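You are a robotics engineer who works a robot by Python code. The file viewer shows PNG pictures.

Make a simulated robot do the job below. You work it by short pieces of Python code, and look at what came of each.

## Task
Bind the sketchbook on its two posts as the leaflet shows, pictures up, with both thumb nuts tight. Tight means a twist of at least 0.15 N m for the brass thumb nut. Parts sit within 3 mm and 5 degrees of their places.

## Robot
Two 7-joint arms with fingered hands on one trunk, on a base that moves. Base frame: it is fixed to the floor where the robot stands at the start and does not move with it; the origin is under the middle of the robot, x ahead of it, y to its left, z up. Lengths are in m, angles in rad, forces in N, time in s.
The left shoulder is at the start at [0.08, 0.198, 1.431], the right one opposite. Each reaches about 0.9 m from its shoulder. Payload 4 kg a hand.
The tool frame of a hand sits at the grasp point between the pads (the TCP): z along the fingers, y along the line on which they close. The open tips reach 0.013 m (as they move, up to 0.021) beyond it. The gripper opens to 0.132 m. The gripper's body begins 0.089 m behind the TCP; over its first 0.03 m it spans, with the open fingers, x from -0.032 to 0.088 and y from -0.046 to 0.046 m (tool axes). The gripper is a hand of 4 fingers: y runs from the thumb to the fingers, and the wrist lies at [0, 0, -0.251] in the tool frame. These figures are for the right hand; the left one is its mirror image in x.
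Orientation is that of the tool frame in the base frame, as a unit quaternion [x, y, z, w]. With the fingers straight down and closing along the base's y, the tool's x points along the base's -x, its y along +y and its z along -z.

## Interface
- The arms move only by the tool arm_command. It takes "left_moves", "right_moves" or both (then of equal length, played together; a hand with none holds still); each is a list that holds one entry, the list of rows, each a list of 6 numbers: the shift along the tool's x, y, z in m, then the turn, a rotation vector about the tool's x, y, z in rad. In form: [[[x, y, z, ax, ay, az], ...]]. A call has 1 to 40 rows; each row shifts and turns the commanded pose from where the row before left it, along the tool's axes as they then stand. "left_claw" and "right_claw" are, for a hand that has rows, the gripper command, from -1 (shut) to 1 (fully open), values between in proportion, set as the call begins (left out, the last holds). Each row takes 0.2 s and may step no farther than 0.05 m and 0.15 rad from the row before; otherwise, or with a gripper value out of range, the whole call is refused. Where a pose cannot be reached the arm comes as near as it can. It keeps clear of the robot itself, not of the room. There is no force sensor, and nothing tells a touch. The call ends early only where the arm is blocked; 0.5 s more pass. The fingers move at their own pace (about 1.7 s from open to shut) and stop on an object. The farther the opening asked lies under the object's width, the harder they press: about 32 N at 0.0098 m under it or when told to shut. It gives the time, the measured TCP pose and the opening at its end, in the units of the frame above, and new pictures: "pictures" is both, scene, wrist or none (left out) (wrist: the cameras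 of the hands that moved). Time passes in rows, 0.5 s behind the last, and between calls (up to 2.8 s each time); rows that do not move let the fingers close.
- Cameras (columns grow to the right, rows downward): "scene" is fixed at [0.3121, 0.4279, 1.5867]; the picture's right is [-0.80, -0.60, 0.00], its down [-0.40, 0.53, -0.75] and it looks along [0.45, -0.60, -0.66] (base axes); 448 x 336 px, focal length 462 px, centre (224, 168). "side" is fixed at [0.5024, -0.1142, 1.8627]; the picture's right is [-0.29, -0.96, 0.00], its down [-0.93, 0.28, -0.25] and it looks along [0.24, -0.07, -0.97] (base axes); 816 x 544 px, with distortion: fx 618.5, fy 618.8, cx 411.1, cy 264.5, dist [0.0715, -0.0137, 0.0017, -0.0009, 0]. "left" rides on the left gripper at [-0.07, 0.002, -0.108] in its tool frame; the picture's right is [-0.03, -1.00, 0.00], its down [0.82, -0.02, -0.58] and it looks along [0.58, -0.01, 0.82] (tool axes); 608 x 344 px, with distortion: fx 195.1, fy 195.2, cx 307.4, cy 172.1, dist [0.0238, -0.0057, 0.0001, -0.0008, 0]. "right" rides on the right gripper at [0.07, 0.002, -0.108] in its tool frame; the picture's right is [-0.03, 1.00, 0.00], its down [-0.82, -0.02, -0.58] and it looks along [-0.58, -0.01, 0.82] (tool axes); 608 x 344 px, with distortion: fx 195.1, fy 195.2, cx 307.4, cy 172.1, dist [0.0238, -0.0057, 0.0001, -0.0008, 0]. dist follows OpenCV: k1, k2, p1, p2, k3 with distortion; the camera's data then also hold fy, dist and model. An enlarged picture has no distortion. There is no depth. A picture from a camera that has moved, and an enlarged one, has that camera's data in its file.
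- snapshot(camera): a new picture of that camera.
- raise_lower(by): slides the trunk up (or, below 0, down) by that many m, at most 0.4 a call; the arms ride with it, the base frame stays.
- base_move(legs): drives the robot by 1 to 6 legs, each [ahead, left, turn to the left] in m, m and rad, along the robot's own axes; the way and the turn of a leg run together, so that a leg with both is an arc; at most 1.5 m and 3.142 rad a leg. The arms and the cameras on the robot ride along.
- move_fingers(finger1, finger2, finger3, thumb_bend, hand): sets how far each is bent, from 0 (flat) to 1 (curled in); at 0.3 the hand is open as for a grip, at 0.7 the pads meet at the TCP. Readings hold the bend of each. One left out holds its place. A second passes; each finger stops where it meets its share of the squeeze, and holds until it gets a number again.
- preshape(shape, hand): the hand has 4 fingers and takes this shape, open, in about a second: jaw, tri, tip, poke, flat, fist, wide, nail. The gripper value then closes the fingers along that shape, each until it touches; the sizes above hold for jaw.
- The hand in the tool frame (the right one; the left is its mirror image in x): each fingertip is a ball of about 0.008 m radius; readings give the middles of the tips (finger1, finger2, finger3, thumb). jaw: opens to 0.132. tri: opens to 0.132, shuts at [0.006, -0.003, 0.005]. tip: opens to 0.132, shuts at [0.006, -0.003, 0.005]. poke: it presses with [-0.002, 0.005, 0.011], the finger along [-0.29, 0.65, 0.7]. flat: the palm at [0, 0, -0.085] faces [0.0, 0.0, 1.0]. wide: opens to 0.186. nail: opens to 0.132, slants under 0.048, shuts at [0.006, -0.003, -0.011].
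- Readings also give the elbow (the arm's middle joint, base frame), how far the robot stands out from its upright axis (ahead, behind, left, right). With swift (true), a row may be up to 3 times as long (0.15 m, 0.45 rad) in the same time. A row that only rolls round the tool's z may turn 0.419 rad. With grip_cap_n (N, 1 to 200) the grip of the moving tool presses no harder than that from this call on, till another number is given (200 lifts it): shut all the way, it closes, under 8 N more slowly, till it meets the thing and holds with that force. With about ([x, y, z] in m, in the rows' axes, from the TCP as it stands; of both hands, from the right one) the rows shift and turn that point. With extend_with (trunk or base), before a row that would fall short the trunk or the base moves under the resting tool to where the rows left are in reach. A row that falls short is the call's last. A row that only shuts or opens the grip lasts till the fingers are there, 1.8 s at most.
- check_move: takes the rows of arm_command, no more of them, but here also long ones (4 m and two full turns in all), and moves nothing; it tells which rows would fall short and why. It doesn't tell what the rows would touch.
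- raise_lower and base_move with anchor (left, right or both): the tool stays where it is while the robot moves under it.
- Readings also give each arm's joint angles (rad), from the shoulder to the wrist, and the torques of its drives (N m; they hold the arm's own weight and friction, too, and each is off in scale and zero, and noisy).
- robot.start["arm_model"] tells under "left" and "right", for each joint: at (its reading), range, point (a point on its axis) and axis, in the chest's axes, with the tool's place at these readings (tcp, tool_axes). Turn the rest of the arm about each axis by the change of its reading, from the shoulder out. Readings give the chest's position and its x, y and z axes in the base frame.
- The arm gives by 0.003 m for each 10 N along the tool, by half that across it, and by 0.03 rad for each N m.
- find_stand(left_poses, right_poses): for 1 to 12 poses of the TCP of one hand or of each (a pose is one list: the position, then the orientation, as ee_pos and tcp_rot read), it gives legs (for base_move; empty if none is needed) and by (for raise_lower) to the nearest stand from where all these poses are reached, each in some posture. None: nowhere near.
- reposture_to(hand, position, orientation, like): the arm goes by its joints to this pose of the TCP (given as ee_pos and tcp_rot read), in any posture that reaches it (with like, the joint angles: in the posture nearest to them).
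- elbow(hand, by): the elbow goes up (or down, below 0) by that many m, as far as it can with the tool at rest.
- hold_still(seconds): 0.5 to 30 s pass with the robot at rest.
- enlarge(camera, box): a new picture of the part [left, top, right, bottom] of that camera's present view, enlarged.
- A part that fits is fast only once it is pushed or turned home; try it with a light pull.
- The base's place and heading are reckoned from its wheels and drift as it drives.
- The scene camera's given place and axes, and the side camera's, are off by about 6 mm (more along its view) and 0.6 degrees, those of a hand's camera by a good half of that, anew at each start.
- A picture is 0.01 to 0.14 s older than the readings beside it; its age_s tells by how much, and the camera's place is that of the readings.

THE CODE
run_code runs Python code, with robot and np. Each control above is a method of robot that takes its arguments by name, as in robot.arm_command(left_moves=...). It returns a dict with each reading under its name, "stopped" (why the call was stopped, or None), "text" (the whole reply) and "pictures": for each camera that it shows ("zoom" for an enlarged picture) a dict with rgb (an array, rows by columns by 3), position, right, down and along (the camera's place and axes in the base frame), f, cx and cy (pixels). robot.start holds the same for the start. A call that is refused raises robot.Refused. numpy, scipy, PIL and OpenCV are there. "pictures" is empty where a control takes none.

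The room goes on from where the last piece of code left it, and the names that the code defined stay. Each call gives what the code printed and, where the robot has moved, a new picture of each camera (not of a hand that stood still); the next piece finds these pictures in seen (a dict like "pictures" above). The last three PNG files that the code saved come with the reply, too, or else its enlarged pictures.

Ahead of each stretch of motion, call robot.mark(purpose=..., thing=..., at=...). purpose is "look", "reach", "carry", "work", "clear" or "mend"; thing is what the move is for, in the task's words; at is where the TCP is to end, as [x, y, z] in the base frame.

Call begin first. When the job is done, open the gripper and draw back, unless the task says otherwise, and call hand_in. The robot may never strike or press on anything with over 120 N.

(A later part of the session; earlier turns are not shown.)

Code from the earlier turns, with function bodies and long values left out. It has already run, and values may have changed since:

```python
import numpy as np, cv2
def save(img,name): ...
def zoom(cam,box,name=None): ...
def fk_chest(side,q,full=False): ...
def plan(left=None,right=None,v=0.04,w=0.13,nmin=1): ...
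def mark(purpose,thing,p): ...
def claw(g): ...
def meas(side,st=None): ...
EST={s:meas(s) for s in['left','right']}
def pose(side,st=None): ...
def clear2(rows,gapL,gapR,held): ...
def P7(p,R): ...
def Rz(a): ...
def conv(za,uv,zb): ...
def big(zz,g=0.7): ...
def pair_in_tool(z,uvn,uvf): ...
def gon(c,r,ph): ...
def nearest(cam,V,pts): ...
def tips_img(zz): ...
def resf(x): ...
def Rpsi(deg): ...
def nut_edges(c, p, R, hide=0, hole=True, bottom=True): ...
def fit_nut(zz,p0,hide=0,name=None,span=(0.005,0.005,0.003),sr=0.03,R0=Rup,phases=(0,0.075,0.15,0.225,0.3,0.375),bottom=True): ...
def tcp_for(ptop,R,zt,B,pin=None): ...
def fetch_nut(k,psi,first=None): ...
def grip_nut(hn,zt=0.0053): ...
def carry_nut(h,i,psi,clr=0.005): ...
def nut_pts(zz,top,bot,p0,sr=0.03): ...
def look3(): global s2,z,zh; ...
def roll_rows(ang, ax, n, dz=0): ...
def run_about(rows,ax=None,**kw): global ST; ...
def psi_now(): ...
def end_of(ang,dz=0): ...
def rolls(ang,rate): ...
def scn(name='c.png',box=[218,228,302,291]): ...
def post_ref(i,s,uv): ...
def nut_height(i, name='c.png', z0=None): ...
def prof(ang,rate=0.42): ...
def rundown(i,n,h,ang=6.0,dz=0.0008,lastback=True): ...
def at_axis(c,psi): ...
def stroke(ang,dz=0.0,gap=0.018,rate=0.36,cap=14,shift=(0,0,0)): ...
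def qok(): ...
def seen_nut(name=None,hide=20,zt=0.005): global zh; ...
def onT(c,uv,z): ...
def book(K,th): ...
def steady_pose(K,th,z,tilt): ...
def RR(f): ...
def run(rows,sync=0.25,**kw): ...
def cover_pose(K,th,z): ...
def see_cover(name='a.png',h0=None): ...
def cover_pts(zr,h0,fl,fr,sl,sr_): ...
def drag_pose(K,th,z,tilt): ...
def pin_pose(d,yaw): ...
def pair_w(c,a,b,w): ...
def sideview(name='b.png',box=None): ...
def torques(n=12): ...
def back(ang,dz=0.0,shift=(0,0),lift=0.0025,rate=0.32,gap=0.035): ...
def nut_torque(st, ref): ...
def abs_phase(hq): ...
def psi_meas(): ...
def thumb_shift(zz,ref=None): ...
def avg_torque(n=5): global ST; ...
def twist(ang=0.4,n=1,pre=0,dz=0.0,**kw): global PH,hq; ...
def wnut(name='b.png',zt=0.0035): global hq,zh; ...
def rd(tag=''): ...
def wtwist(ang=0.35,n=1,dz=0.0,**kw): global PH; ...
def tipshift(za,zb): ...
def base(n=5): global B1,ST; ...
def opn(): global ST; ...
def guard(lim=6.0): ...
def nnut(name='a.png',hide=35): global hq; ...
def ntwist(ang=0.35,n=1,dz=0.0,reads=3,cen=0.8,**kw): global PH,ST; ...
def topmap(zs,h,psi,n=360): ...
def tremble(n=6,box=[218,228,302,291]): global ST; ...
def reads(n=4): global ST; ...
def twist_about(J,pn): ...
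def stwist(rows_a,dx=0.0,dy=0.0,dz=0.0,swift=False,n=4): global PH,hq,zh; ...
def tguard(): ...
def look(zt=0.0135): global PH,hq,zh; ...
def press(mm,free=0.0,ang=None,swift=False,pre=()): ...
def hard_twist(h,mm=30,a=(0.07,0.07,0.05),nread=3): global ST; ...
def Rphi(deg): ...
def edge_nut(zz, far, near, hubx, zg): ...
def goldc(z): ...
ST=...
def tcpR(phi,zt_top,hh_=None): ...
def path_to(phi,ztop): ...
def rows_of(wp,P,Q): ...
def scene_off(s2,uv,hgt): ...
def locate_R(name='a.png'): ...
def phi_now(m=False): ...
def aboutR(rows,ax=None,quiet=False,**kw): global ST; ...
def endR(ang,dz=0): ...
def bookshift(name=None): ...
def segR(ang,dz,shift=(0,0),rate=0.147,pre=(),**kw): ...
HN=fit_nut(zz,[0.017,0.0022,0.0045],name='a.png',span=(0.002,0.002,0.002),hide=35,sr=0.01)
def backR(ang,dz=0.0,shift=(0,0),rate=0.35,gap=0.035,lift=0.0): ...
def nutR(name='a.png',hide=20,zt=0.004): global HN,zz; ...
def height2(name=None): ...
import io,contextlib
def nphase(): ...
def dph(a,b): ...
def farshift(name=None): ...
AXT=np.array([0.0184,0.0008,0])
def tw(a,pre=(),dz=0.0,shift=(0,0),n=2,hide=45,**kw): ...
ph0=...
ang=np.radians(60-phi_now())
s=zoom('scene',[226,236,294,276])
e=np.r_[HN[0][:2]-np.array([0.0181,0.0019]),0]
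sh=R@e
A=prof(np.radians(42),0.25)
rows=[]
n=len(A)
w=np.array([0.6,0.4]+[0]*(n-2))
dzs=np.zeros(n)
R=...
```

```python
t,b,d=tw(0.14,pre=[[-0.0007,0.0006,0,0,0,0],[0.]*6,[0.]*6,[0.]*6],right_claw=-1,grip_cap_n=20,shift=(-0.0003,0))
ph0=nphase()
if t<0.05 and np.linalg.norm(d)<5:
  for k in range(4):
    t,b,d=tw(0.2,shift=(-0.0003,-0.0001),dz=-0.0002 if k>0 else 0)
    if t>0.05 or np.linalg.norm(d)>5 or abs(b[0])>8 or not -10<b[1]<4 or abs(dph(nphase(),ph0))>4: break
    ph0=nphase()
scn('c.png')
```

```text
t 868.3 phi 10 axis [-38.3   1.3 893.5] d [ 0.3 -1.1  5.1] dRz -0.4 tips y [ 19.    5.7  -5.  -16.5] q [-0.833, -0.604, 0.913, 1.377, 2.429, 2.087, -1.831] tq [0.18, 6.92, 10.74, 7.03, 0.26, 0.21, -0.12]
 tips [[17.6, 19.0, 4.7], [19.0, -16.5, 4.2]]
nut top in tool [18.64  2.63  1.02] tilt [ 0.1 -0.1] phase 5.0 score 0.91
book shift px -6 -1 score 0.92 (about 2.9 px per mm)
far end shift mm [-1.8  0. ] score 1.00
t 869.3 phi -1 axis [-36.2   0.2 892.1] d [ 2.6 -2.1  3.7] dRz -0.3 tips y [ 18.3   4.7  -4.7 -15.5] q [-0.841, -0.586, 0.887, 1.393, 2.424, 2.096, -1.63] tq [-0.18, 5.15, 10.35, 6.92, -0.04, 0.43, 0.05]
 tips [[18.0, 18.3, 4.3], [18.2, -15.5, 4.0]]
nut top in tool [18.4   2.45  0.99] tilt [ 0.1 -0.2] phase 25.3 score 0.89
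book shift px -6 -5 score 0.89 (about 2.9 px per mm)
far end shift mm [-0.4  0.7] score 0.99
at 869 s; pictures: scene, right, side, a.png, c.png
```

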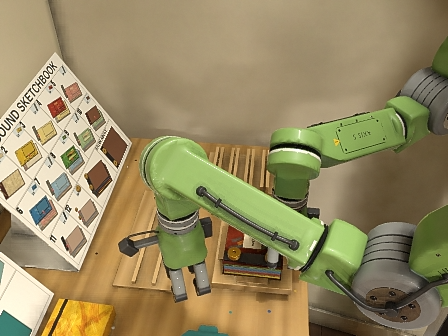

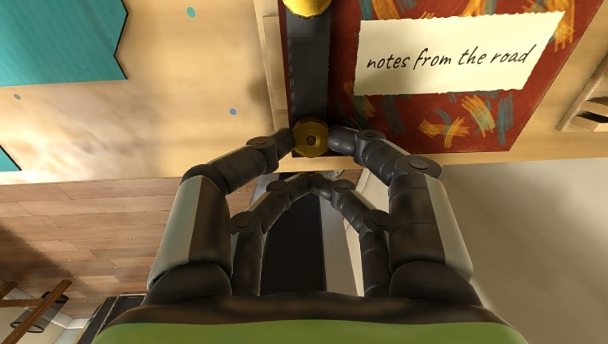

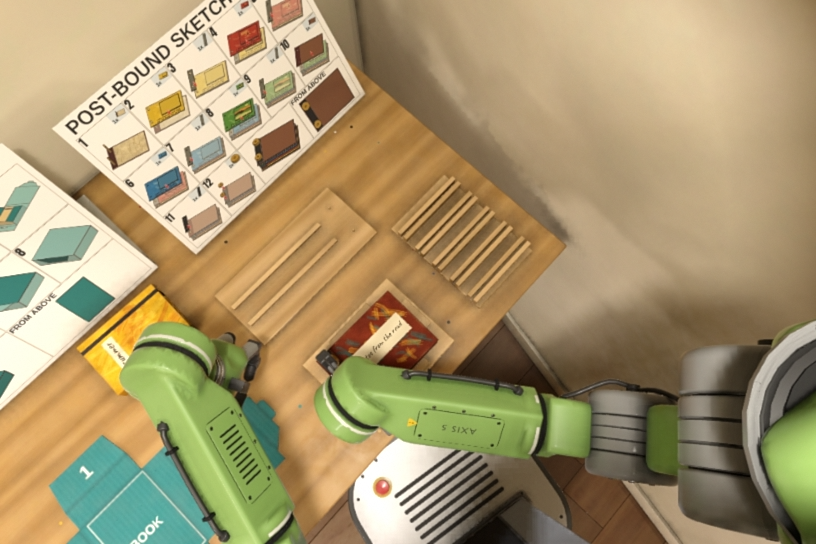

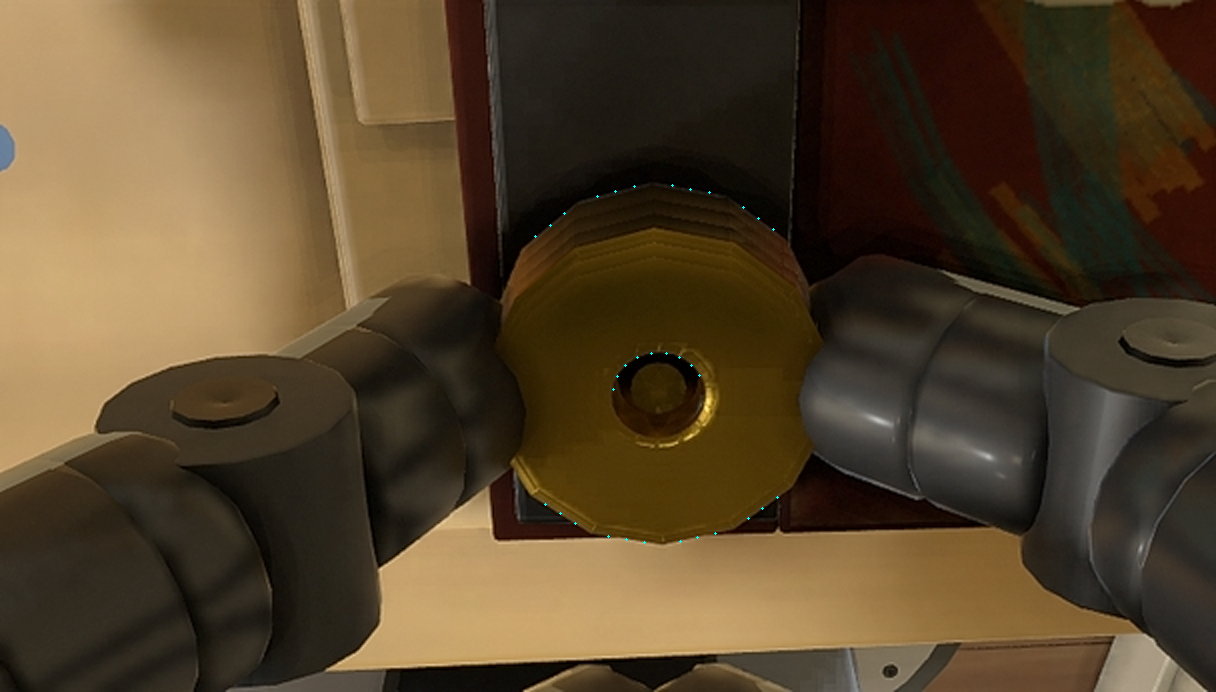

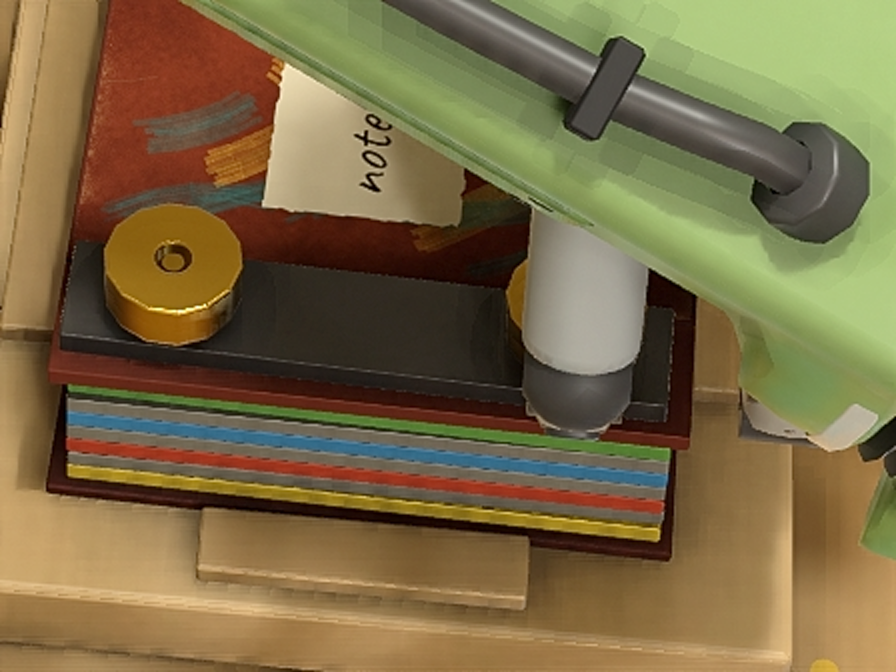

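```python
def J7s(n=3):
    global ST
    J=[ST['right_joint torques']]
    for k in range(n): ST=robot.hold_still(seconds=0.5);J.append(ST['right_joint torques'])
    J=np.array(J);print('J7',J[:,6],'mean',J.mean(0).round(3));return J
t,b,d=tw(0.09,shift=(-0.0003,0))
J=J7s(2)
nutR('a.png',hide=45,zt=0.001);farshift('b.png');scn('c.png')
```

```text
t 870.1 phi -7 axis [-36.3   1.  893.3] d [ 2.9 -1.4  4.8] dRz -0.1 tips y [ 18.3   4.7  -4.7 -15.5] q [-0.845, -0.578, 0.876, 1.4, 2.423, 2.1, -1.543] tq [0.15, 5.54, 10.49, 7.18, 0.02, 0.68, 0.03]
 tips [[18.0, 18.3, 4.3], [18.2, -15.5, 4.0]]
nut top in tool [18.54  2.33  1.11] tilt [ 0.  -0.4] phase 23.0 score 0.88
book shift px -6 -5 score 0.88 (about 2.9 px per mm)
far end shift mm [-0.4  0.7] score 0.99
J7 [0.03 0.07 0.13] mean [ 0.21   5.633 10.55   7.103  0.017  0.563  0.077]
nut top in tool [18.47  2.38  1.09] tilt [ 0.2 -0.2] phase 22.6 score 0.92
far end shift mm [-0.4  0.7] score 0.99
at 871 s; pictures: scene, right, side, a.png, b.png, c.png
```

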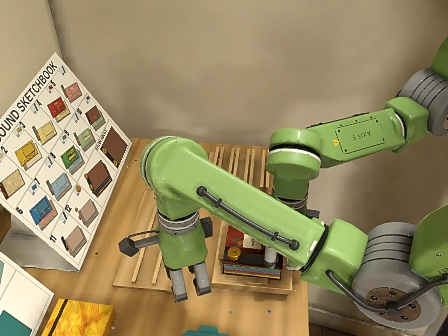

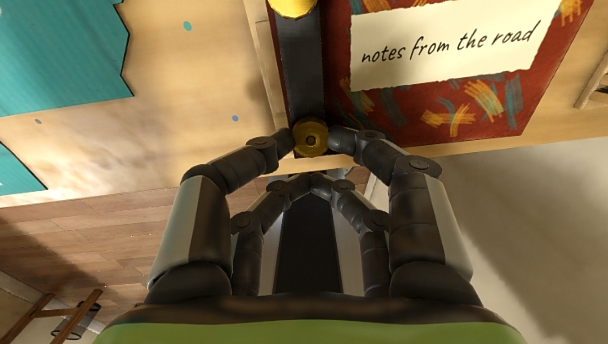

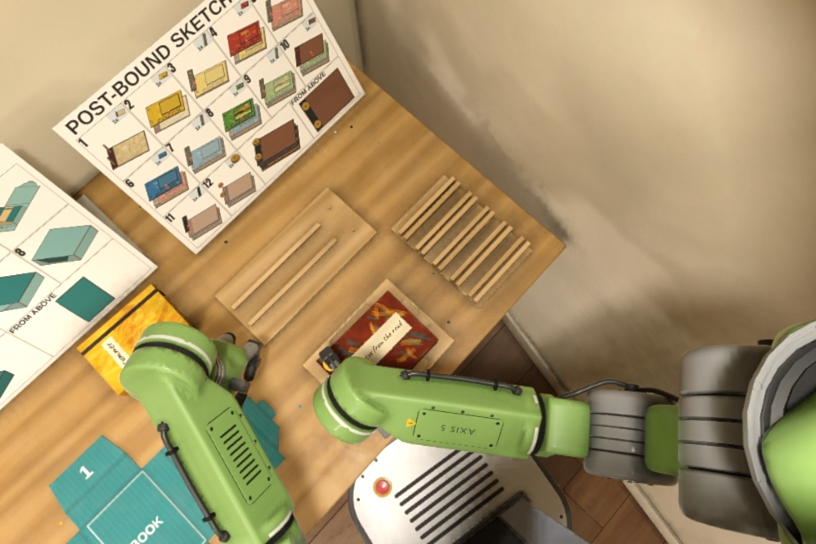

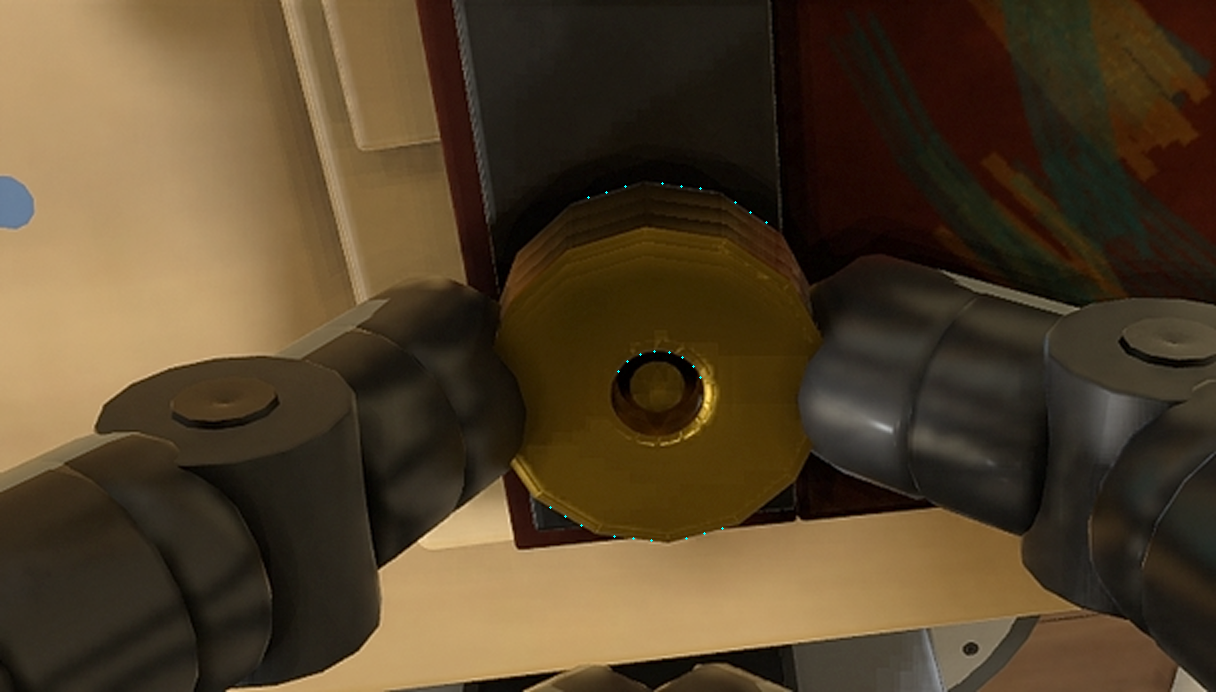

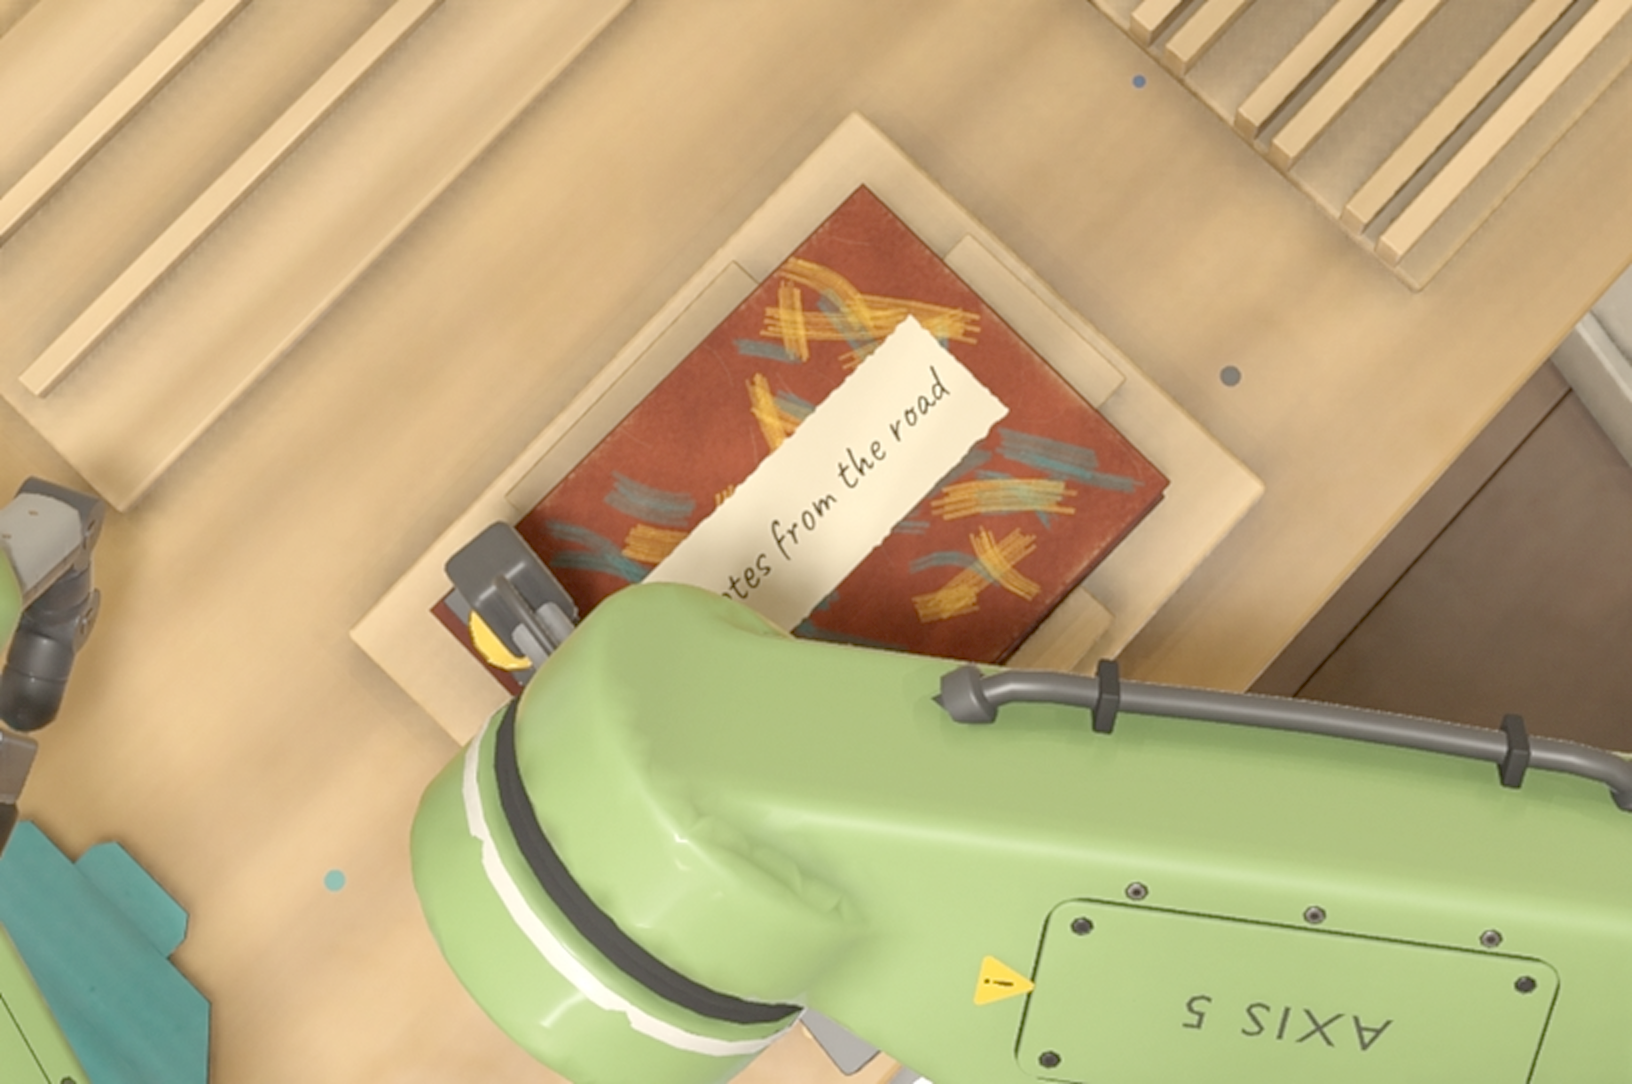

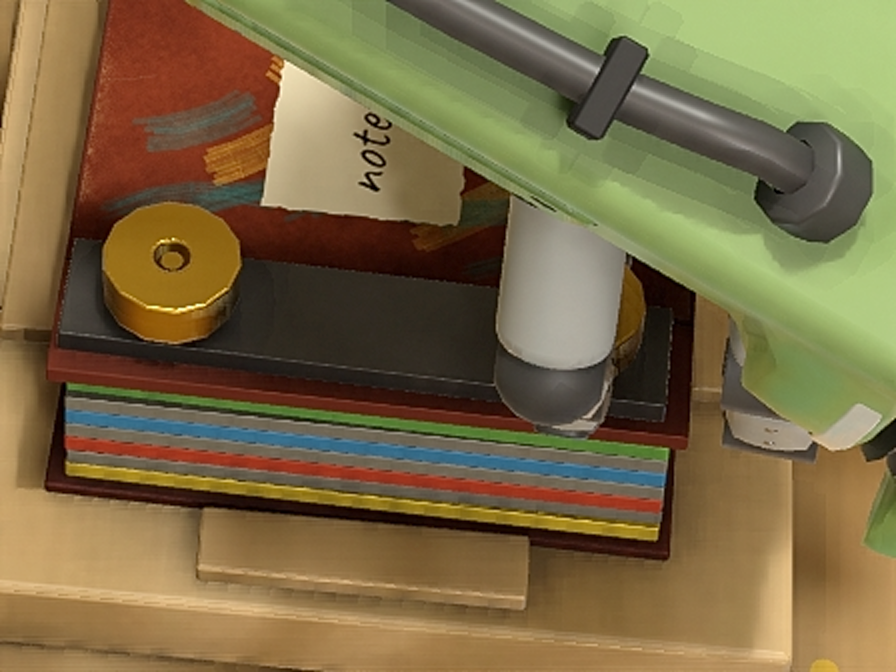

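```python
BR=np.array([-0.12,5.67,10.35,7.27,-0.04,0.2,-0.083])
def twistR(J,B=None):
    B=BR if B is None else B
    q=ST['right_joint angles'];P_,R_,pts,axs=fk_chest('right',q,True);c_=P_+R_@np.array([0.0184,0.001,0.005])
    d=np.mean(np.atleast_2d(J),0)-B
    A=np.array([[*(np.cross(axs[i],c_-pts[i])@R_),axs[i]@R_[:,2]] for i in range(7)])
    sg=np.array([0.6,0.8,0.6,0.5,0.08,0.08,0.015]);x=np.linalg.lstsq(A/sg[:,None],d/sg,rcond=None)[0]
    print('on nut: F %s twist %.3f'%(x[:3].round(1),x[3]));return x[3]
twistR(J)
for k in range(2):
    t,b,d=tw(0.10,shift=(-0.0002,0))
    J=J7s(1);T_=twistR(J)
    if T_>0.27 or np.linalg.norm(d)>4 or abs(b[0])>8 or not -10<b[1]<4: break
scn('c.png')
```

```text
on nut: F [-1.3  0.7 -1.5] twist 0.145
t 872.0 phi -12 axis [-36.6   0.9 894.3] d [ 2.7 -1.5  5.9] dRz -0.1 tips y [ 18.3   4.7  -4.7 -15.5] q [-0.846, -0.565, 0.862, 1.405, 2.421, 2.107, -1.443] tq [0.46, 5.47, 10.24, 6.95, 0.01, 0.73, 0.15]
 tips [[18.0, 18.3, 4.3], [18.2, -15.5, 4.0]]
nut top in tool [18.7   2.21  1.15] tilt [ 0.2 -0.2] phase 20.7 score 0.93
book shift px -6 -6 score 0.88 (about 2.9 px per mm)
far end shift mm [-0.4  0.7] score 0.99
J7 [0.15 0.09] mean [ 0.32   5.34  10.115  6.935  0.035  0.695  0.12 ]
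on nut: F [-1.7  1.2 -1.2] twist 0.179
t 873.4 phi -18 axis [-36.6   1.7 893.3] d [ 2.9 -0.8  4.9] dRz 0.2 tips y [ 18.3   4.7  -4.7 -15.5] q [-0.85, -0.555, 0.85, 1.408, 2.417, 2.114, -1.349] tq [0.08, 5.32, 10.57, 6.95, 0.18, 0.7, 0.1]
 tips [[18.0, 18.3, 4.3], [18.2, -15.5, 4.0]]
nut top in tool [18.9   2.24  1.12] tilt [ 0.2 -0.2] phase 19.0 score 0.91
book shift px -6 -6 score 0.88 (about 2.9 px per mm)
far end shift mm [-0.4  0.7] score 0.99
J7 [0.1  0.15] mean [ 0.02   5.655 10.22   6.895  0.18   0.66   0.125]
on nut: F [-1.5  0.4 -0.6] twist 0.199
at 874 s; pictures: scene, right, side, a.png, c.png
```

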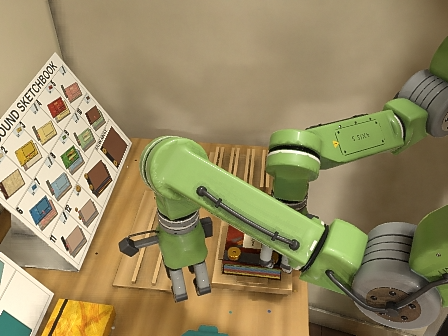

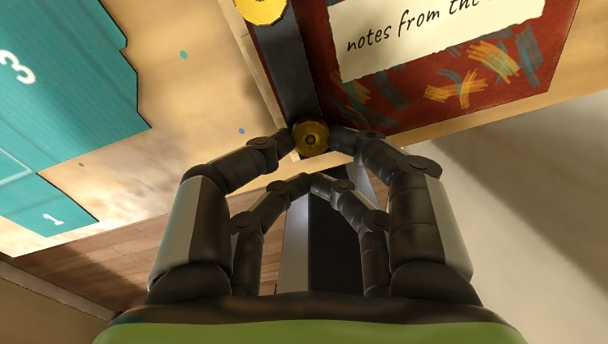

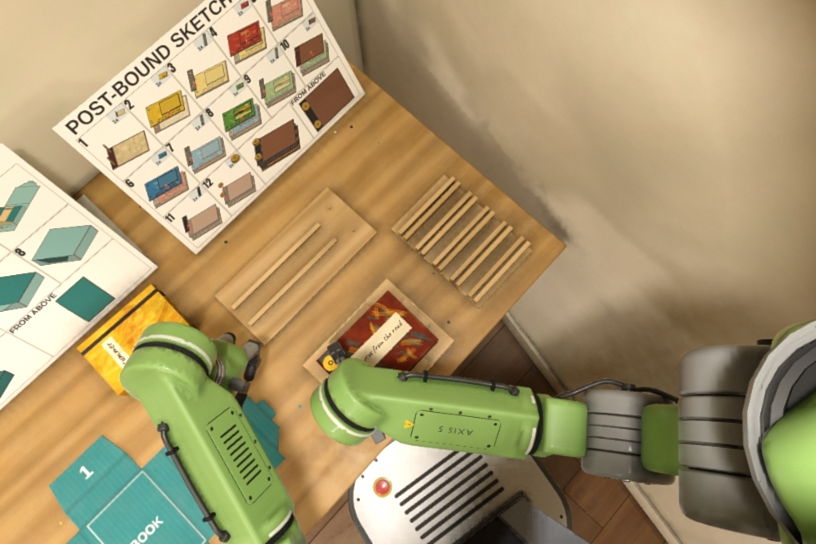

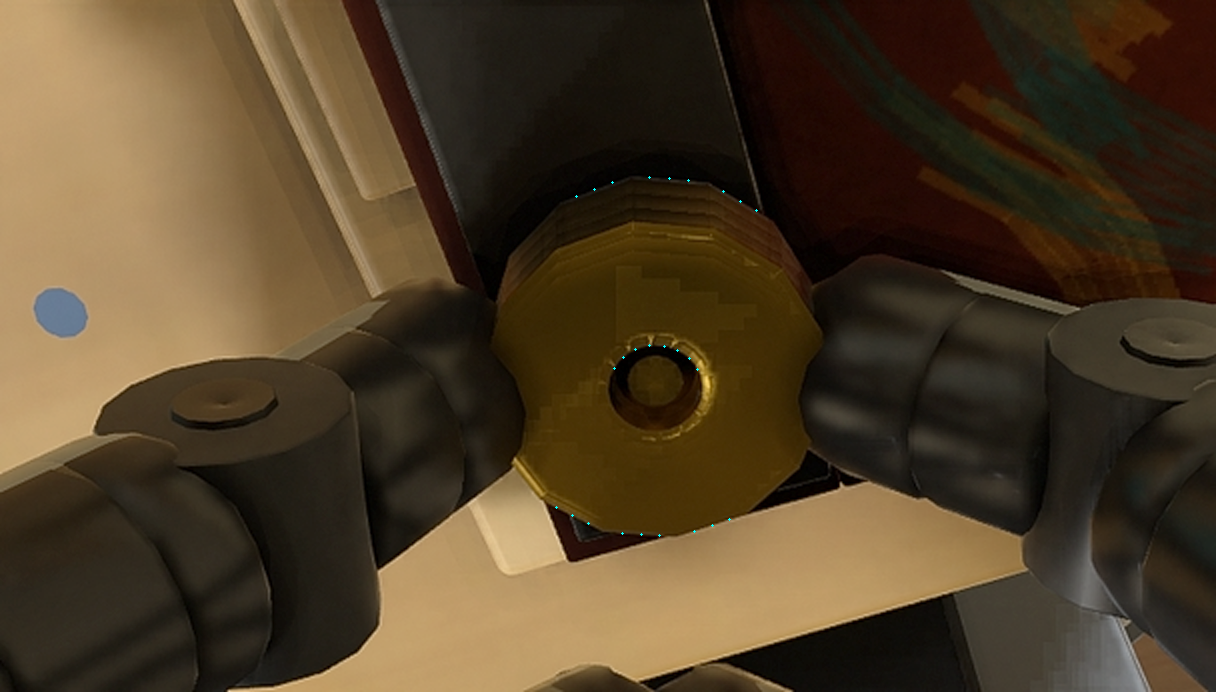

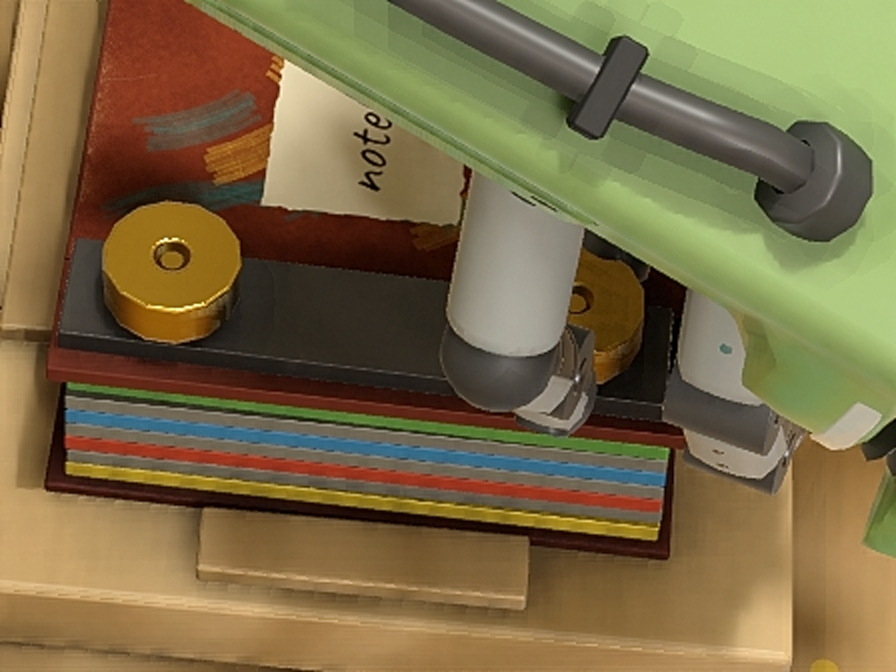

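```python
for k in range(2):
    t,b,d=tw(0.11,shift=(-0.0002,0),dz=-0.0001)
    J=J7s(2);T_=twistR(J)
    if T_>0.25 or np.linalg.norm(d)>4 or abs(b[0])>8 or not -10<b[1]<4: break
scn('c.png')
```

```text
t 874.8 phi -24 axis [-36.8   2.1 894.2] d [ 2.9 -0.4  5.7] dRz 0.2 tips y [ 18.3   4.7  -4.7 -14.2] q [-0.857, -0.543, 0.836, 1.417, 2.416, 2.119, -1.234] tq [-0.2, 5.01, 10.42, 7.0, 0.25, 0.78, 0.13]
 tips [[18.0, 18.3, 4.3], [19.1, -14.2, 3.8]]
nut top in tool [19.57  2.07  1.08] tilt [-0.3 -0.2] phase 19.1 score 0.86
book shift px -6 -6 score 0.88 (about 2.9 px per mm)
far end shift mm [-0.4  0.7] score 0.99
J7 [0.13 0.16 0.16] mean [ 0.007  5.463 10.473  7.107  0.15   0.707  0.15 ]
on nut: F [-1.6  0.9 -1.4] twist 0.215
t 876.7 phi -31 axis [-35.5   1.  893.7] d [ 4.4 -1.5  5. ] dRz 0.3 tips y [ 18.3   4.7  -4.7 -14.2] q [-0.864, -0.529, 0.82, 1.421, 2.409, 2.122, -1.122] tq [0.01, 5.76, 10.49, 7.54, 0.28, 0.46, 0.2]
 tips [[18.0, 18.3, 4.3], [19.1, -14.2, 3.8]]
nut top in tool [20.06  1.99  1.14] tilt [-0.1 -0.6] phase 17.4 score 0.93
book shift px -7 -6 score 0.88 (about 2.9 px per mm)
far end shift mm [-0.4  0.7] score 0.98
J7 [0.2  0.18 0.14] mean [-0.05   6.017 10.607  7.44   0.24   0.46   0.173]
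on nut: F [-1.  -0.8 -0.3] twist 0.269
at 878 s; pictures: scene, right, side, a.png, c.png
```

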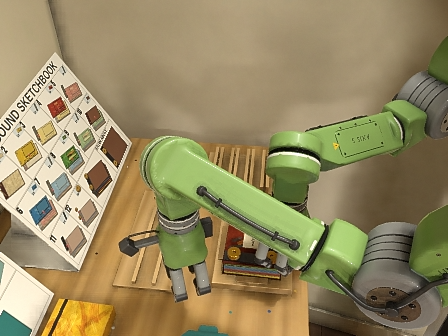

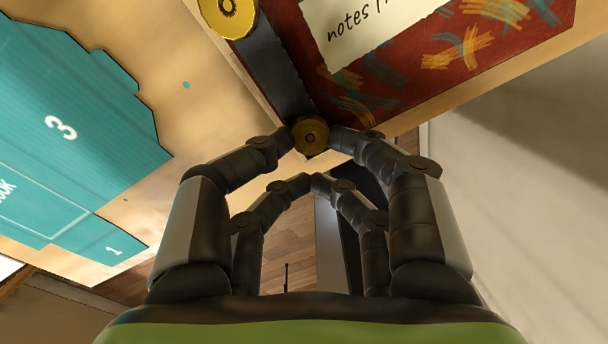

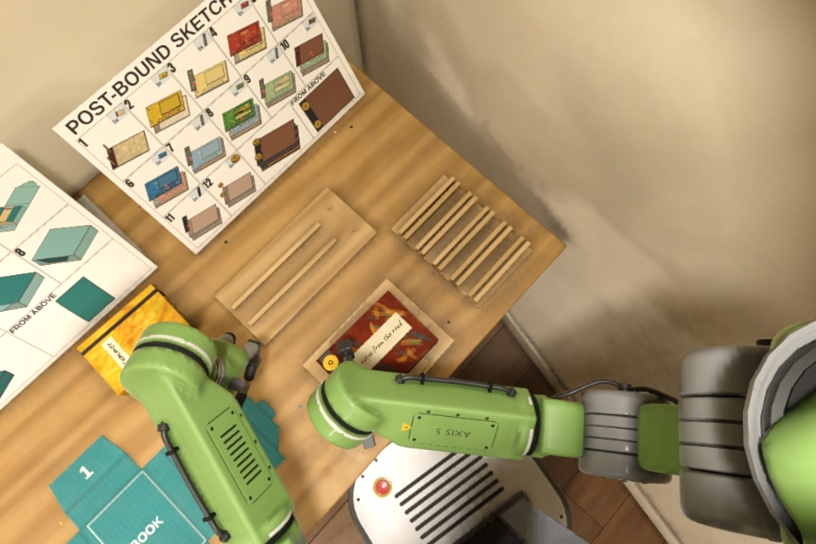

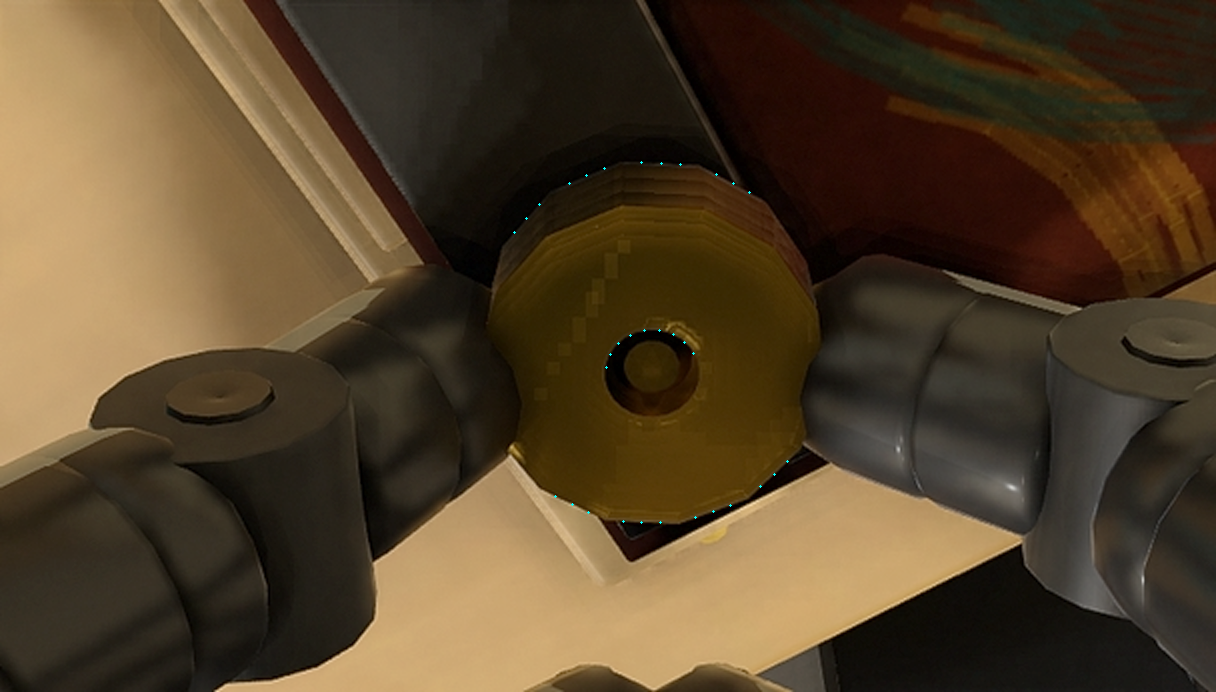

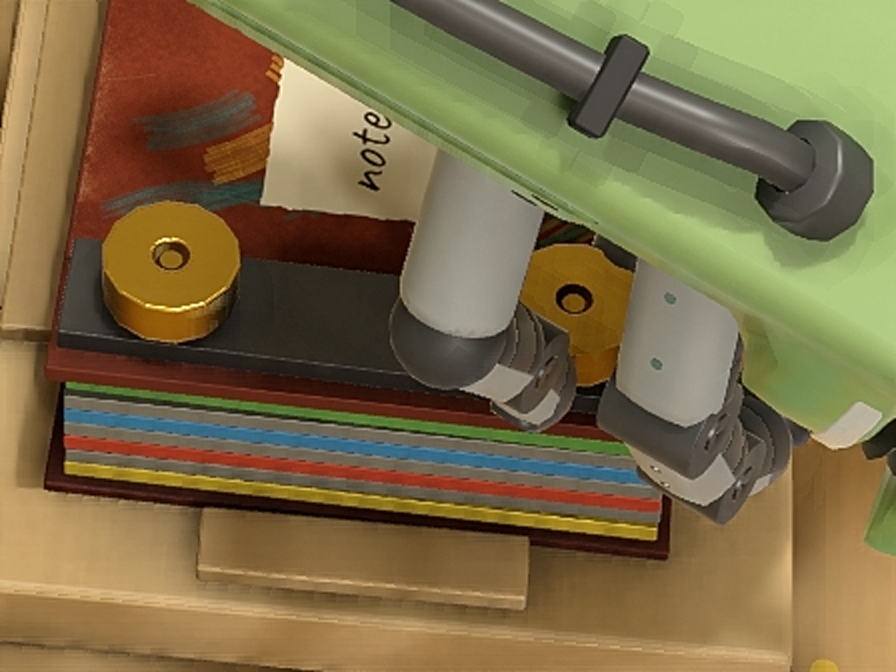

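```python
with contextlib.redirect_stdout(io.StringIO()): pass
pm,Rm=meas('right');n2=pm+Rm@HN[0];print('nut 2 by camera',n2*1000)
ph2_abs=(nphase()-phi_now(True))%(360/14);print('nut 2 abs phase',ph2_abs)
# book yaw ~ -0.8 deg (clockwise): far post lies about 1 mm towards -Y
n1=n2+np.array([0.0721,-0.0009,0.0])
pe,Re=EST['right'];off=pm-pe;print(off*1000)
Rg=Rphi(-162);pg=n1-Rg@np.array([0.0181,0.0021,0.003])-np.array([0.003,-0.0012,0.005])
print(pg,pe)
def interp_phi(f): return -31-131*f
wpR=[(pe+[0,0,0.022],Re)]
a0=pe+Re@AXT;a1=pg+Rg@AXT
for f in (0.33,0.66,1.0):
    Rf=Rphi(phi_now()+(-162-phi_now())*f);wpR.append((a0+(a1-a0)*f-Rf@AXT+[0,0,0.026 if f<1 else 0.018],Rf))
wpR.append((pg,Rg))
pl,Rl=EST['left'];wpL=[(pl+[-0.01,0.04,0.03],Rl),(np.array([0.03,0.27,1.04]),Rl)]
rows=plan(left=wpL,right=wpR,v=0.03,w=0.14);print(len(rows['right']))
clear2(rows,0.1,0.035,None)
r=robot.check_move(left_moves=[rows['left']],right_moves=[rows['right']+[]]);print(r['text'][:900])
ex=rows_of(wpR+[(pg+Rg@AXT-Rphi(-215)@AXT,Rphi(-215))],pe,Re)
print(robot.check_move(right_moves=[ex])['text'][:900])
```

```text
nut 2 by camera [-34.7048  -0.8357 892.6049]
nut 2 abs phase 22.087703614610497
[ 4.3554 -1.4704  5.0022]
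[0.0523 0.0031 0.8906] [-0.0554  0.0125  0.8887]
20
hand-hand 0.065 left-rack 0.267 right-rack 0.168 right-wall 0.379
 posts [0.19  0.194 0.198 0.203 0.207 0.212 0.217 0.221 0.226 0.231 0.235 0.239 0.241 0.242] 0.09719791365689831
left hand would fall short: row 15, 16, 17, 18, 19 (row 15: the arm would meet the robot's body; short by 0.012 m and 0.0 rad; no clear posture reaches the last pose from here; it does with the base 0.0 m ahead and 0.1 to the left; it does with the tool turned by [-0.297, -0.436, 0.0] rad about the base axes; with extend_with the robot looks for a place from which the rows are in reach)
left fingertips at the last pose, as now bent (base frame): [[0.482, 0.229, 1.046], [0.461, 0.199, 1.046], [0.485, 0.183, 1.046], [0.505, 0.213, 1.046]]
right fingertips at the last pose, as now bent (base frame): [[0.616, -0.012, 0.891], [0.65, 0.006, 0.891], [0.656, 0.0, 0.89], [0.64, -0.034, 0.891]]
every row is in reach
right fingertips at the last pose, as now bent (base frame): [[0.63, -0.006, 0.892], [0.665, -0.022, 0.892], [0.664, -0.031, 0.891], [0.627, -0.039, 0.892]]
at 878 s; pictures: scene, side
```

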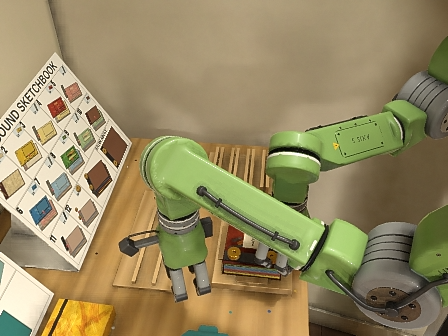

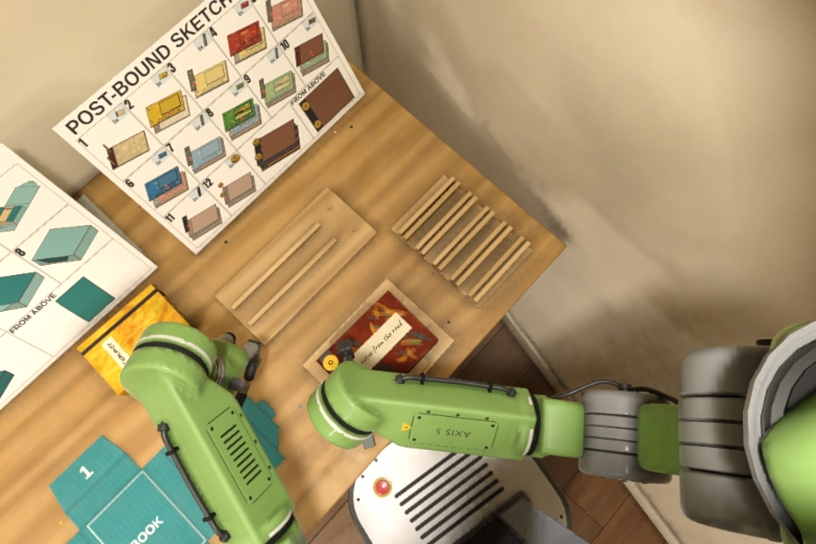

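```python
for tgt in ([0.12,0.25,1.0],[0.14,0.23,0.99],[0.11,0.22,1.0]):
    wpL=[(np.array(tgt),Rl)]
    rows=plan(left=wpL,right=wpR,v=0.03,w=0.14)
    t_=robot.check_move(left_moves=[rows['left']],right_moves=[rows['right']])['text'];print(tgt,len(rows['left']),t_[:260])
    clear2(rows,0.13,0.035,None)
    if t_.startswith('every'): break
```

```text
[0.12, 0.25, 1.0] 20 every row is in reach
left fingertips at the last pose, as now bent (base frame): [[0.569, 0.259, 1.007], [0.549, 0.229, 1.007], [0.572, 0.213, 1.006], [0.592, 0.243, 1.007]]
right fingertips at the last pose, as now bent (base frame): [[0.616, -0.012, 0.891],
hand-hand 0.076 left-rack 0.255 right-rack 0.168 right-wall 0.379
 posts [0.172 0.176 0.179 0.183 0.186 0.19  0.194 0.197 0.201 0.204 0.208 0.211 0.212 0.214] 0.09693038854996125
at 878 s; pictures: scene, side
```

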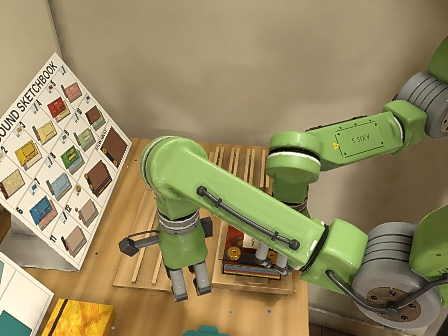

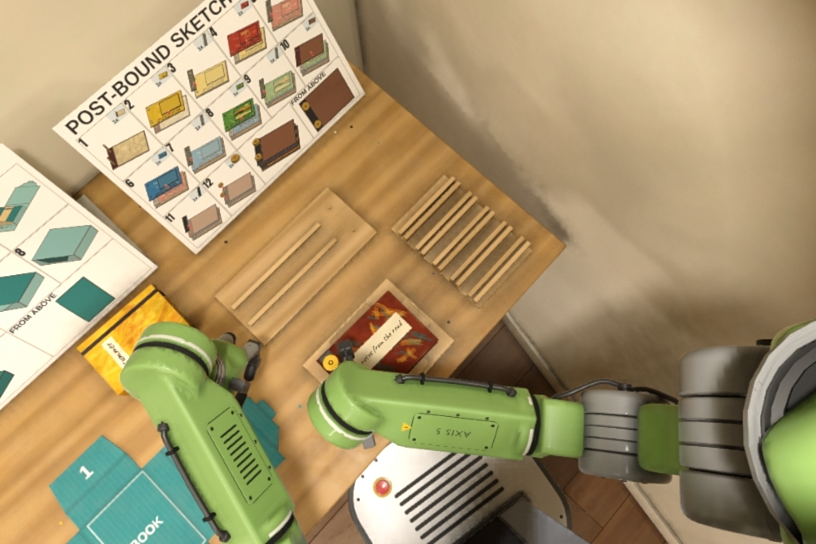

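```python
mark('clear','brass thumb nut',pose('right')[0])
aboutR([[0.]*6],right_claw=claw(0.035))
nutR(None,zt=0.001);print('nut 2 abs phase',(nphase()-phi_now(True))%(360/14))
mark('reach','brass thumb nut',pg)
run(rows,sync=0.0,left_claw=1.0)
nutR('a.png',zt=0.003);bookshift();farshift();scn('c.png')
print(ST['right_joint torques'],'nut 1 abs phase',(nphase()-phi_now(True))%(360/14))
```

```text
t 879.2 phi -31 axis [-36.6   1.2 894.1] d [ 4.2 -1.3  5.4] dRz -0.1 tips y [ 26.   24.2 -25.5 -25.3] q [-0.862, -0.529, 0.82, 1.422, 2.409, 2.122, -1.115] tq [0.1, 5.84, 10.27, 6.86, 0.0, 0.15, -0.15]
nut top in tool [20.24  2.07  1.39] tilt [ 0.2 -0.7] phase 16.7 score 0.94
nut 2 abs phase 21.742071205602066
left p [0.1188 0.2512 0.9964] d [-1.2  1.2 -3.6] dR [ 0.11 -0.12  0.24] gap 0.132 q [0.319, -0.513, 1.065, 1.421, 2.082, 2.59, -2.29]
right p [0.0549 0.0013 0.8949] d [ 2.7 -1.8  4.3] dR [-0.13 -0.1  -0.29] gap 0.0341 q [-0.675, -0.079, 0.473, 1.367, 2.367, 2.196, 0.948]
nut top in tool [17.5   3.07  2.58] tilt [-0.2 -0.7] phase 21.4 score 0.72
book shift px 30 -25 score 0.22 (about 2.9 px per mm)
far end shift mm [-0.7 -1.8] score 0.31
[0.06, 10.2, 11.0, 7.14, -0.01, 0.1, -0.16] nut 1 abs phase 3.672089953914785
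at 884 s; pictures: scene, right, left, side, a.png, c.png
```

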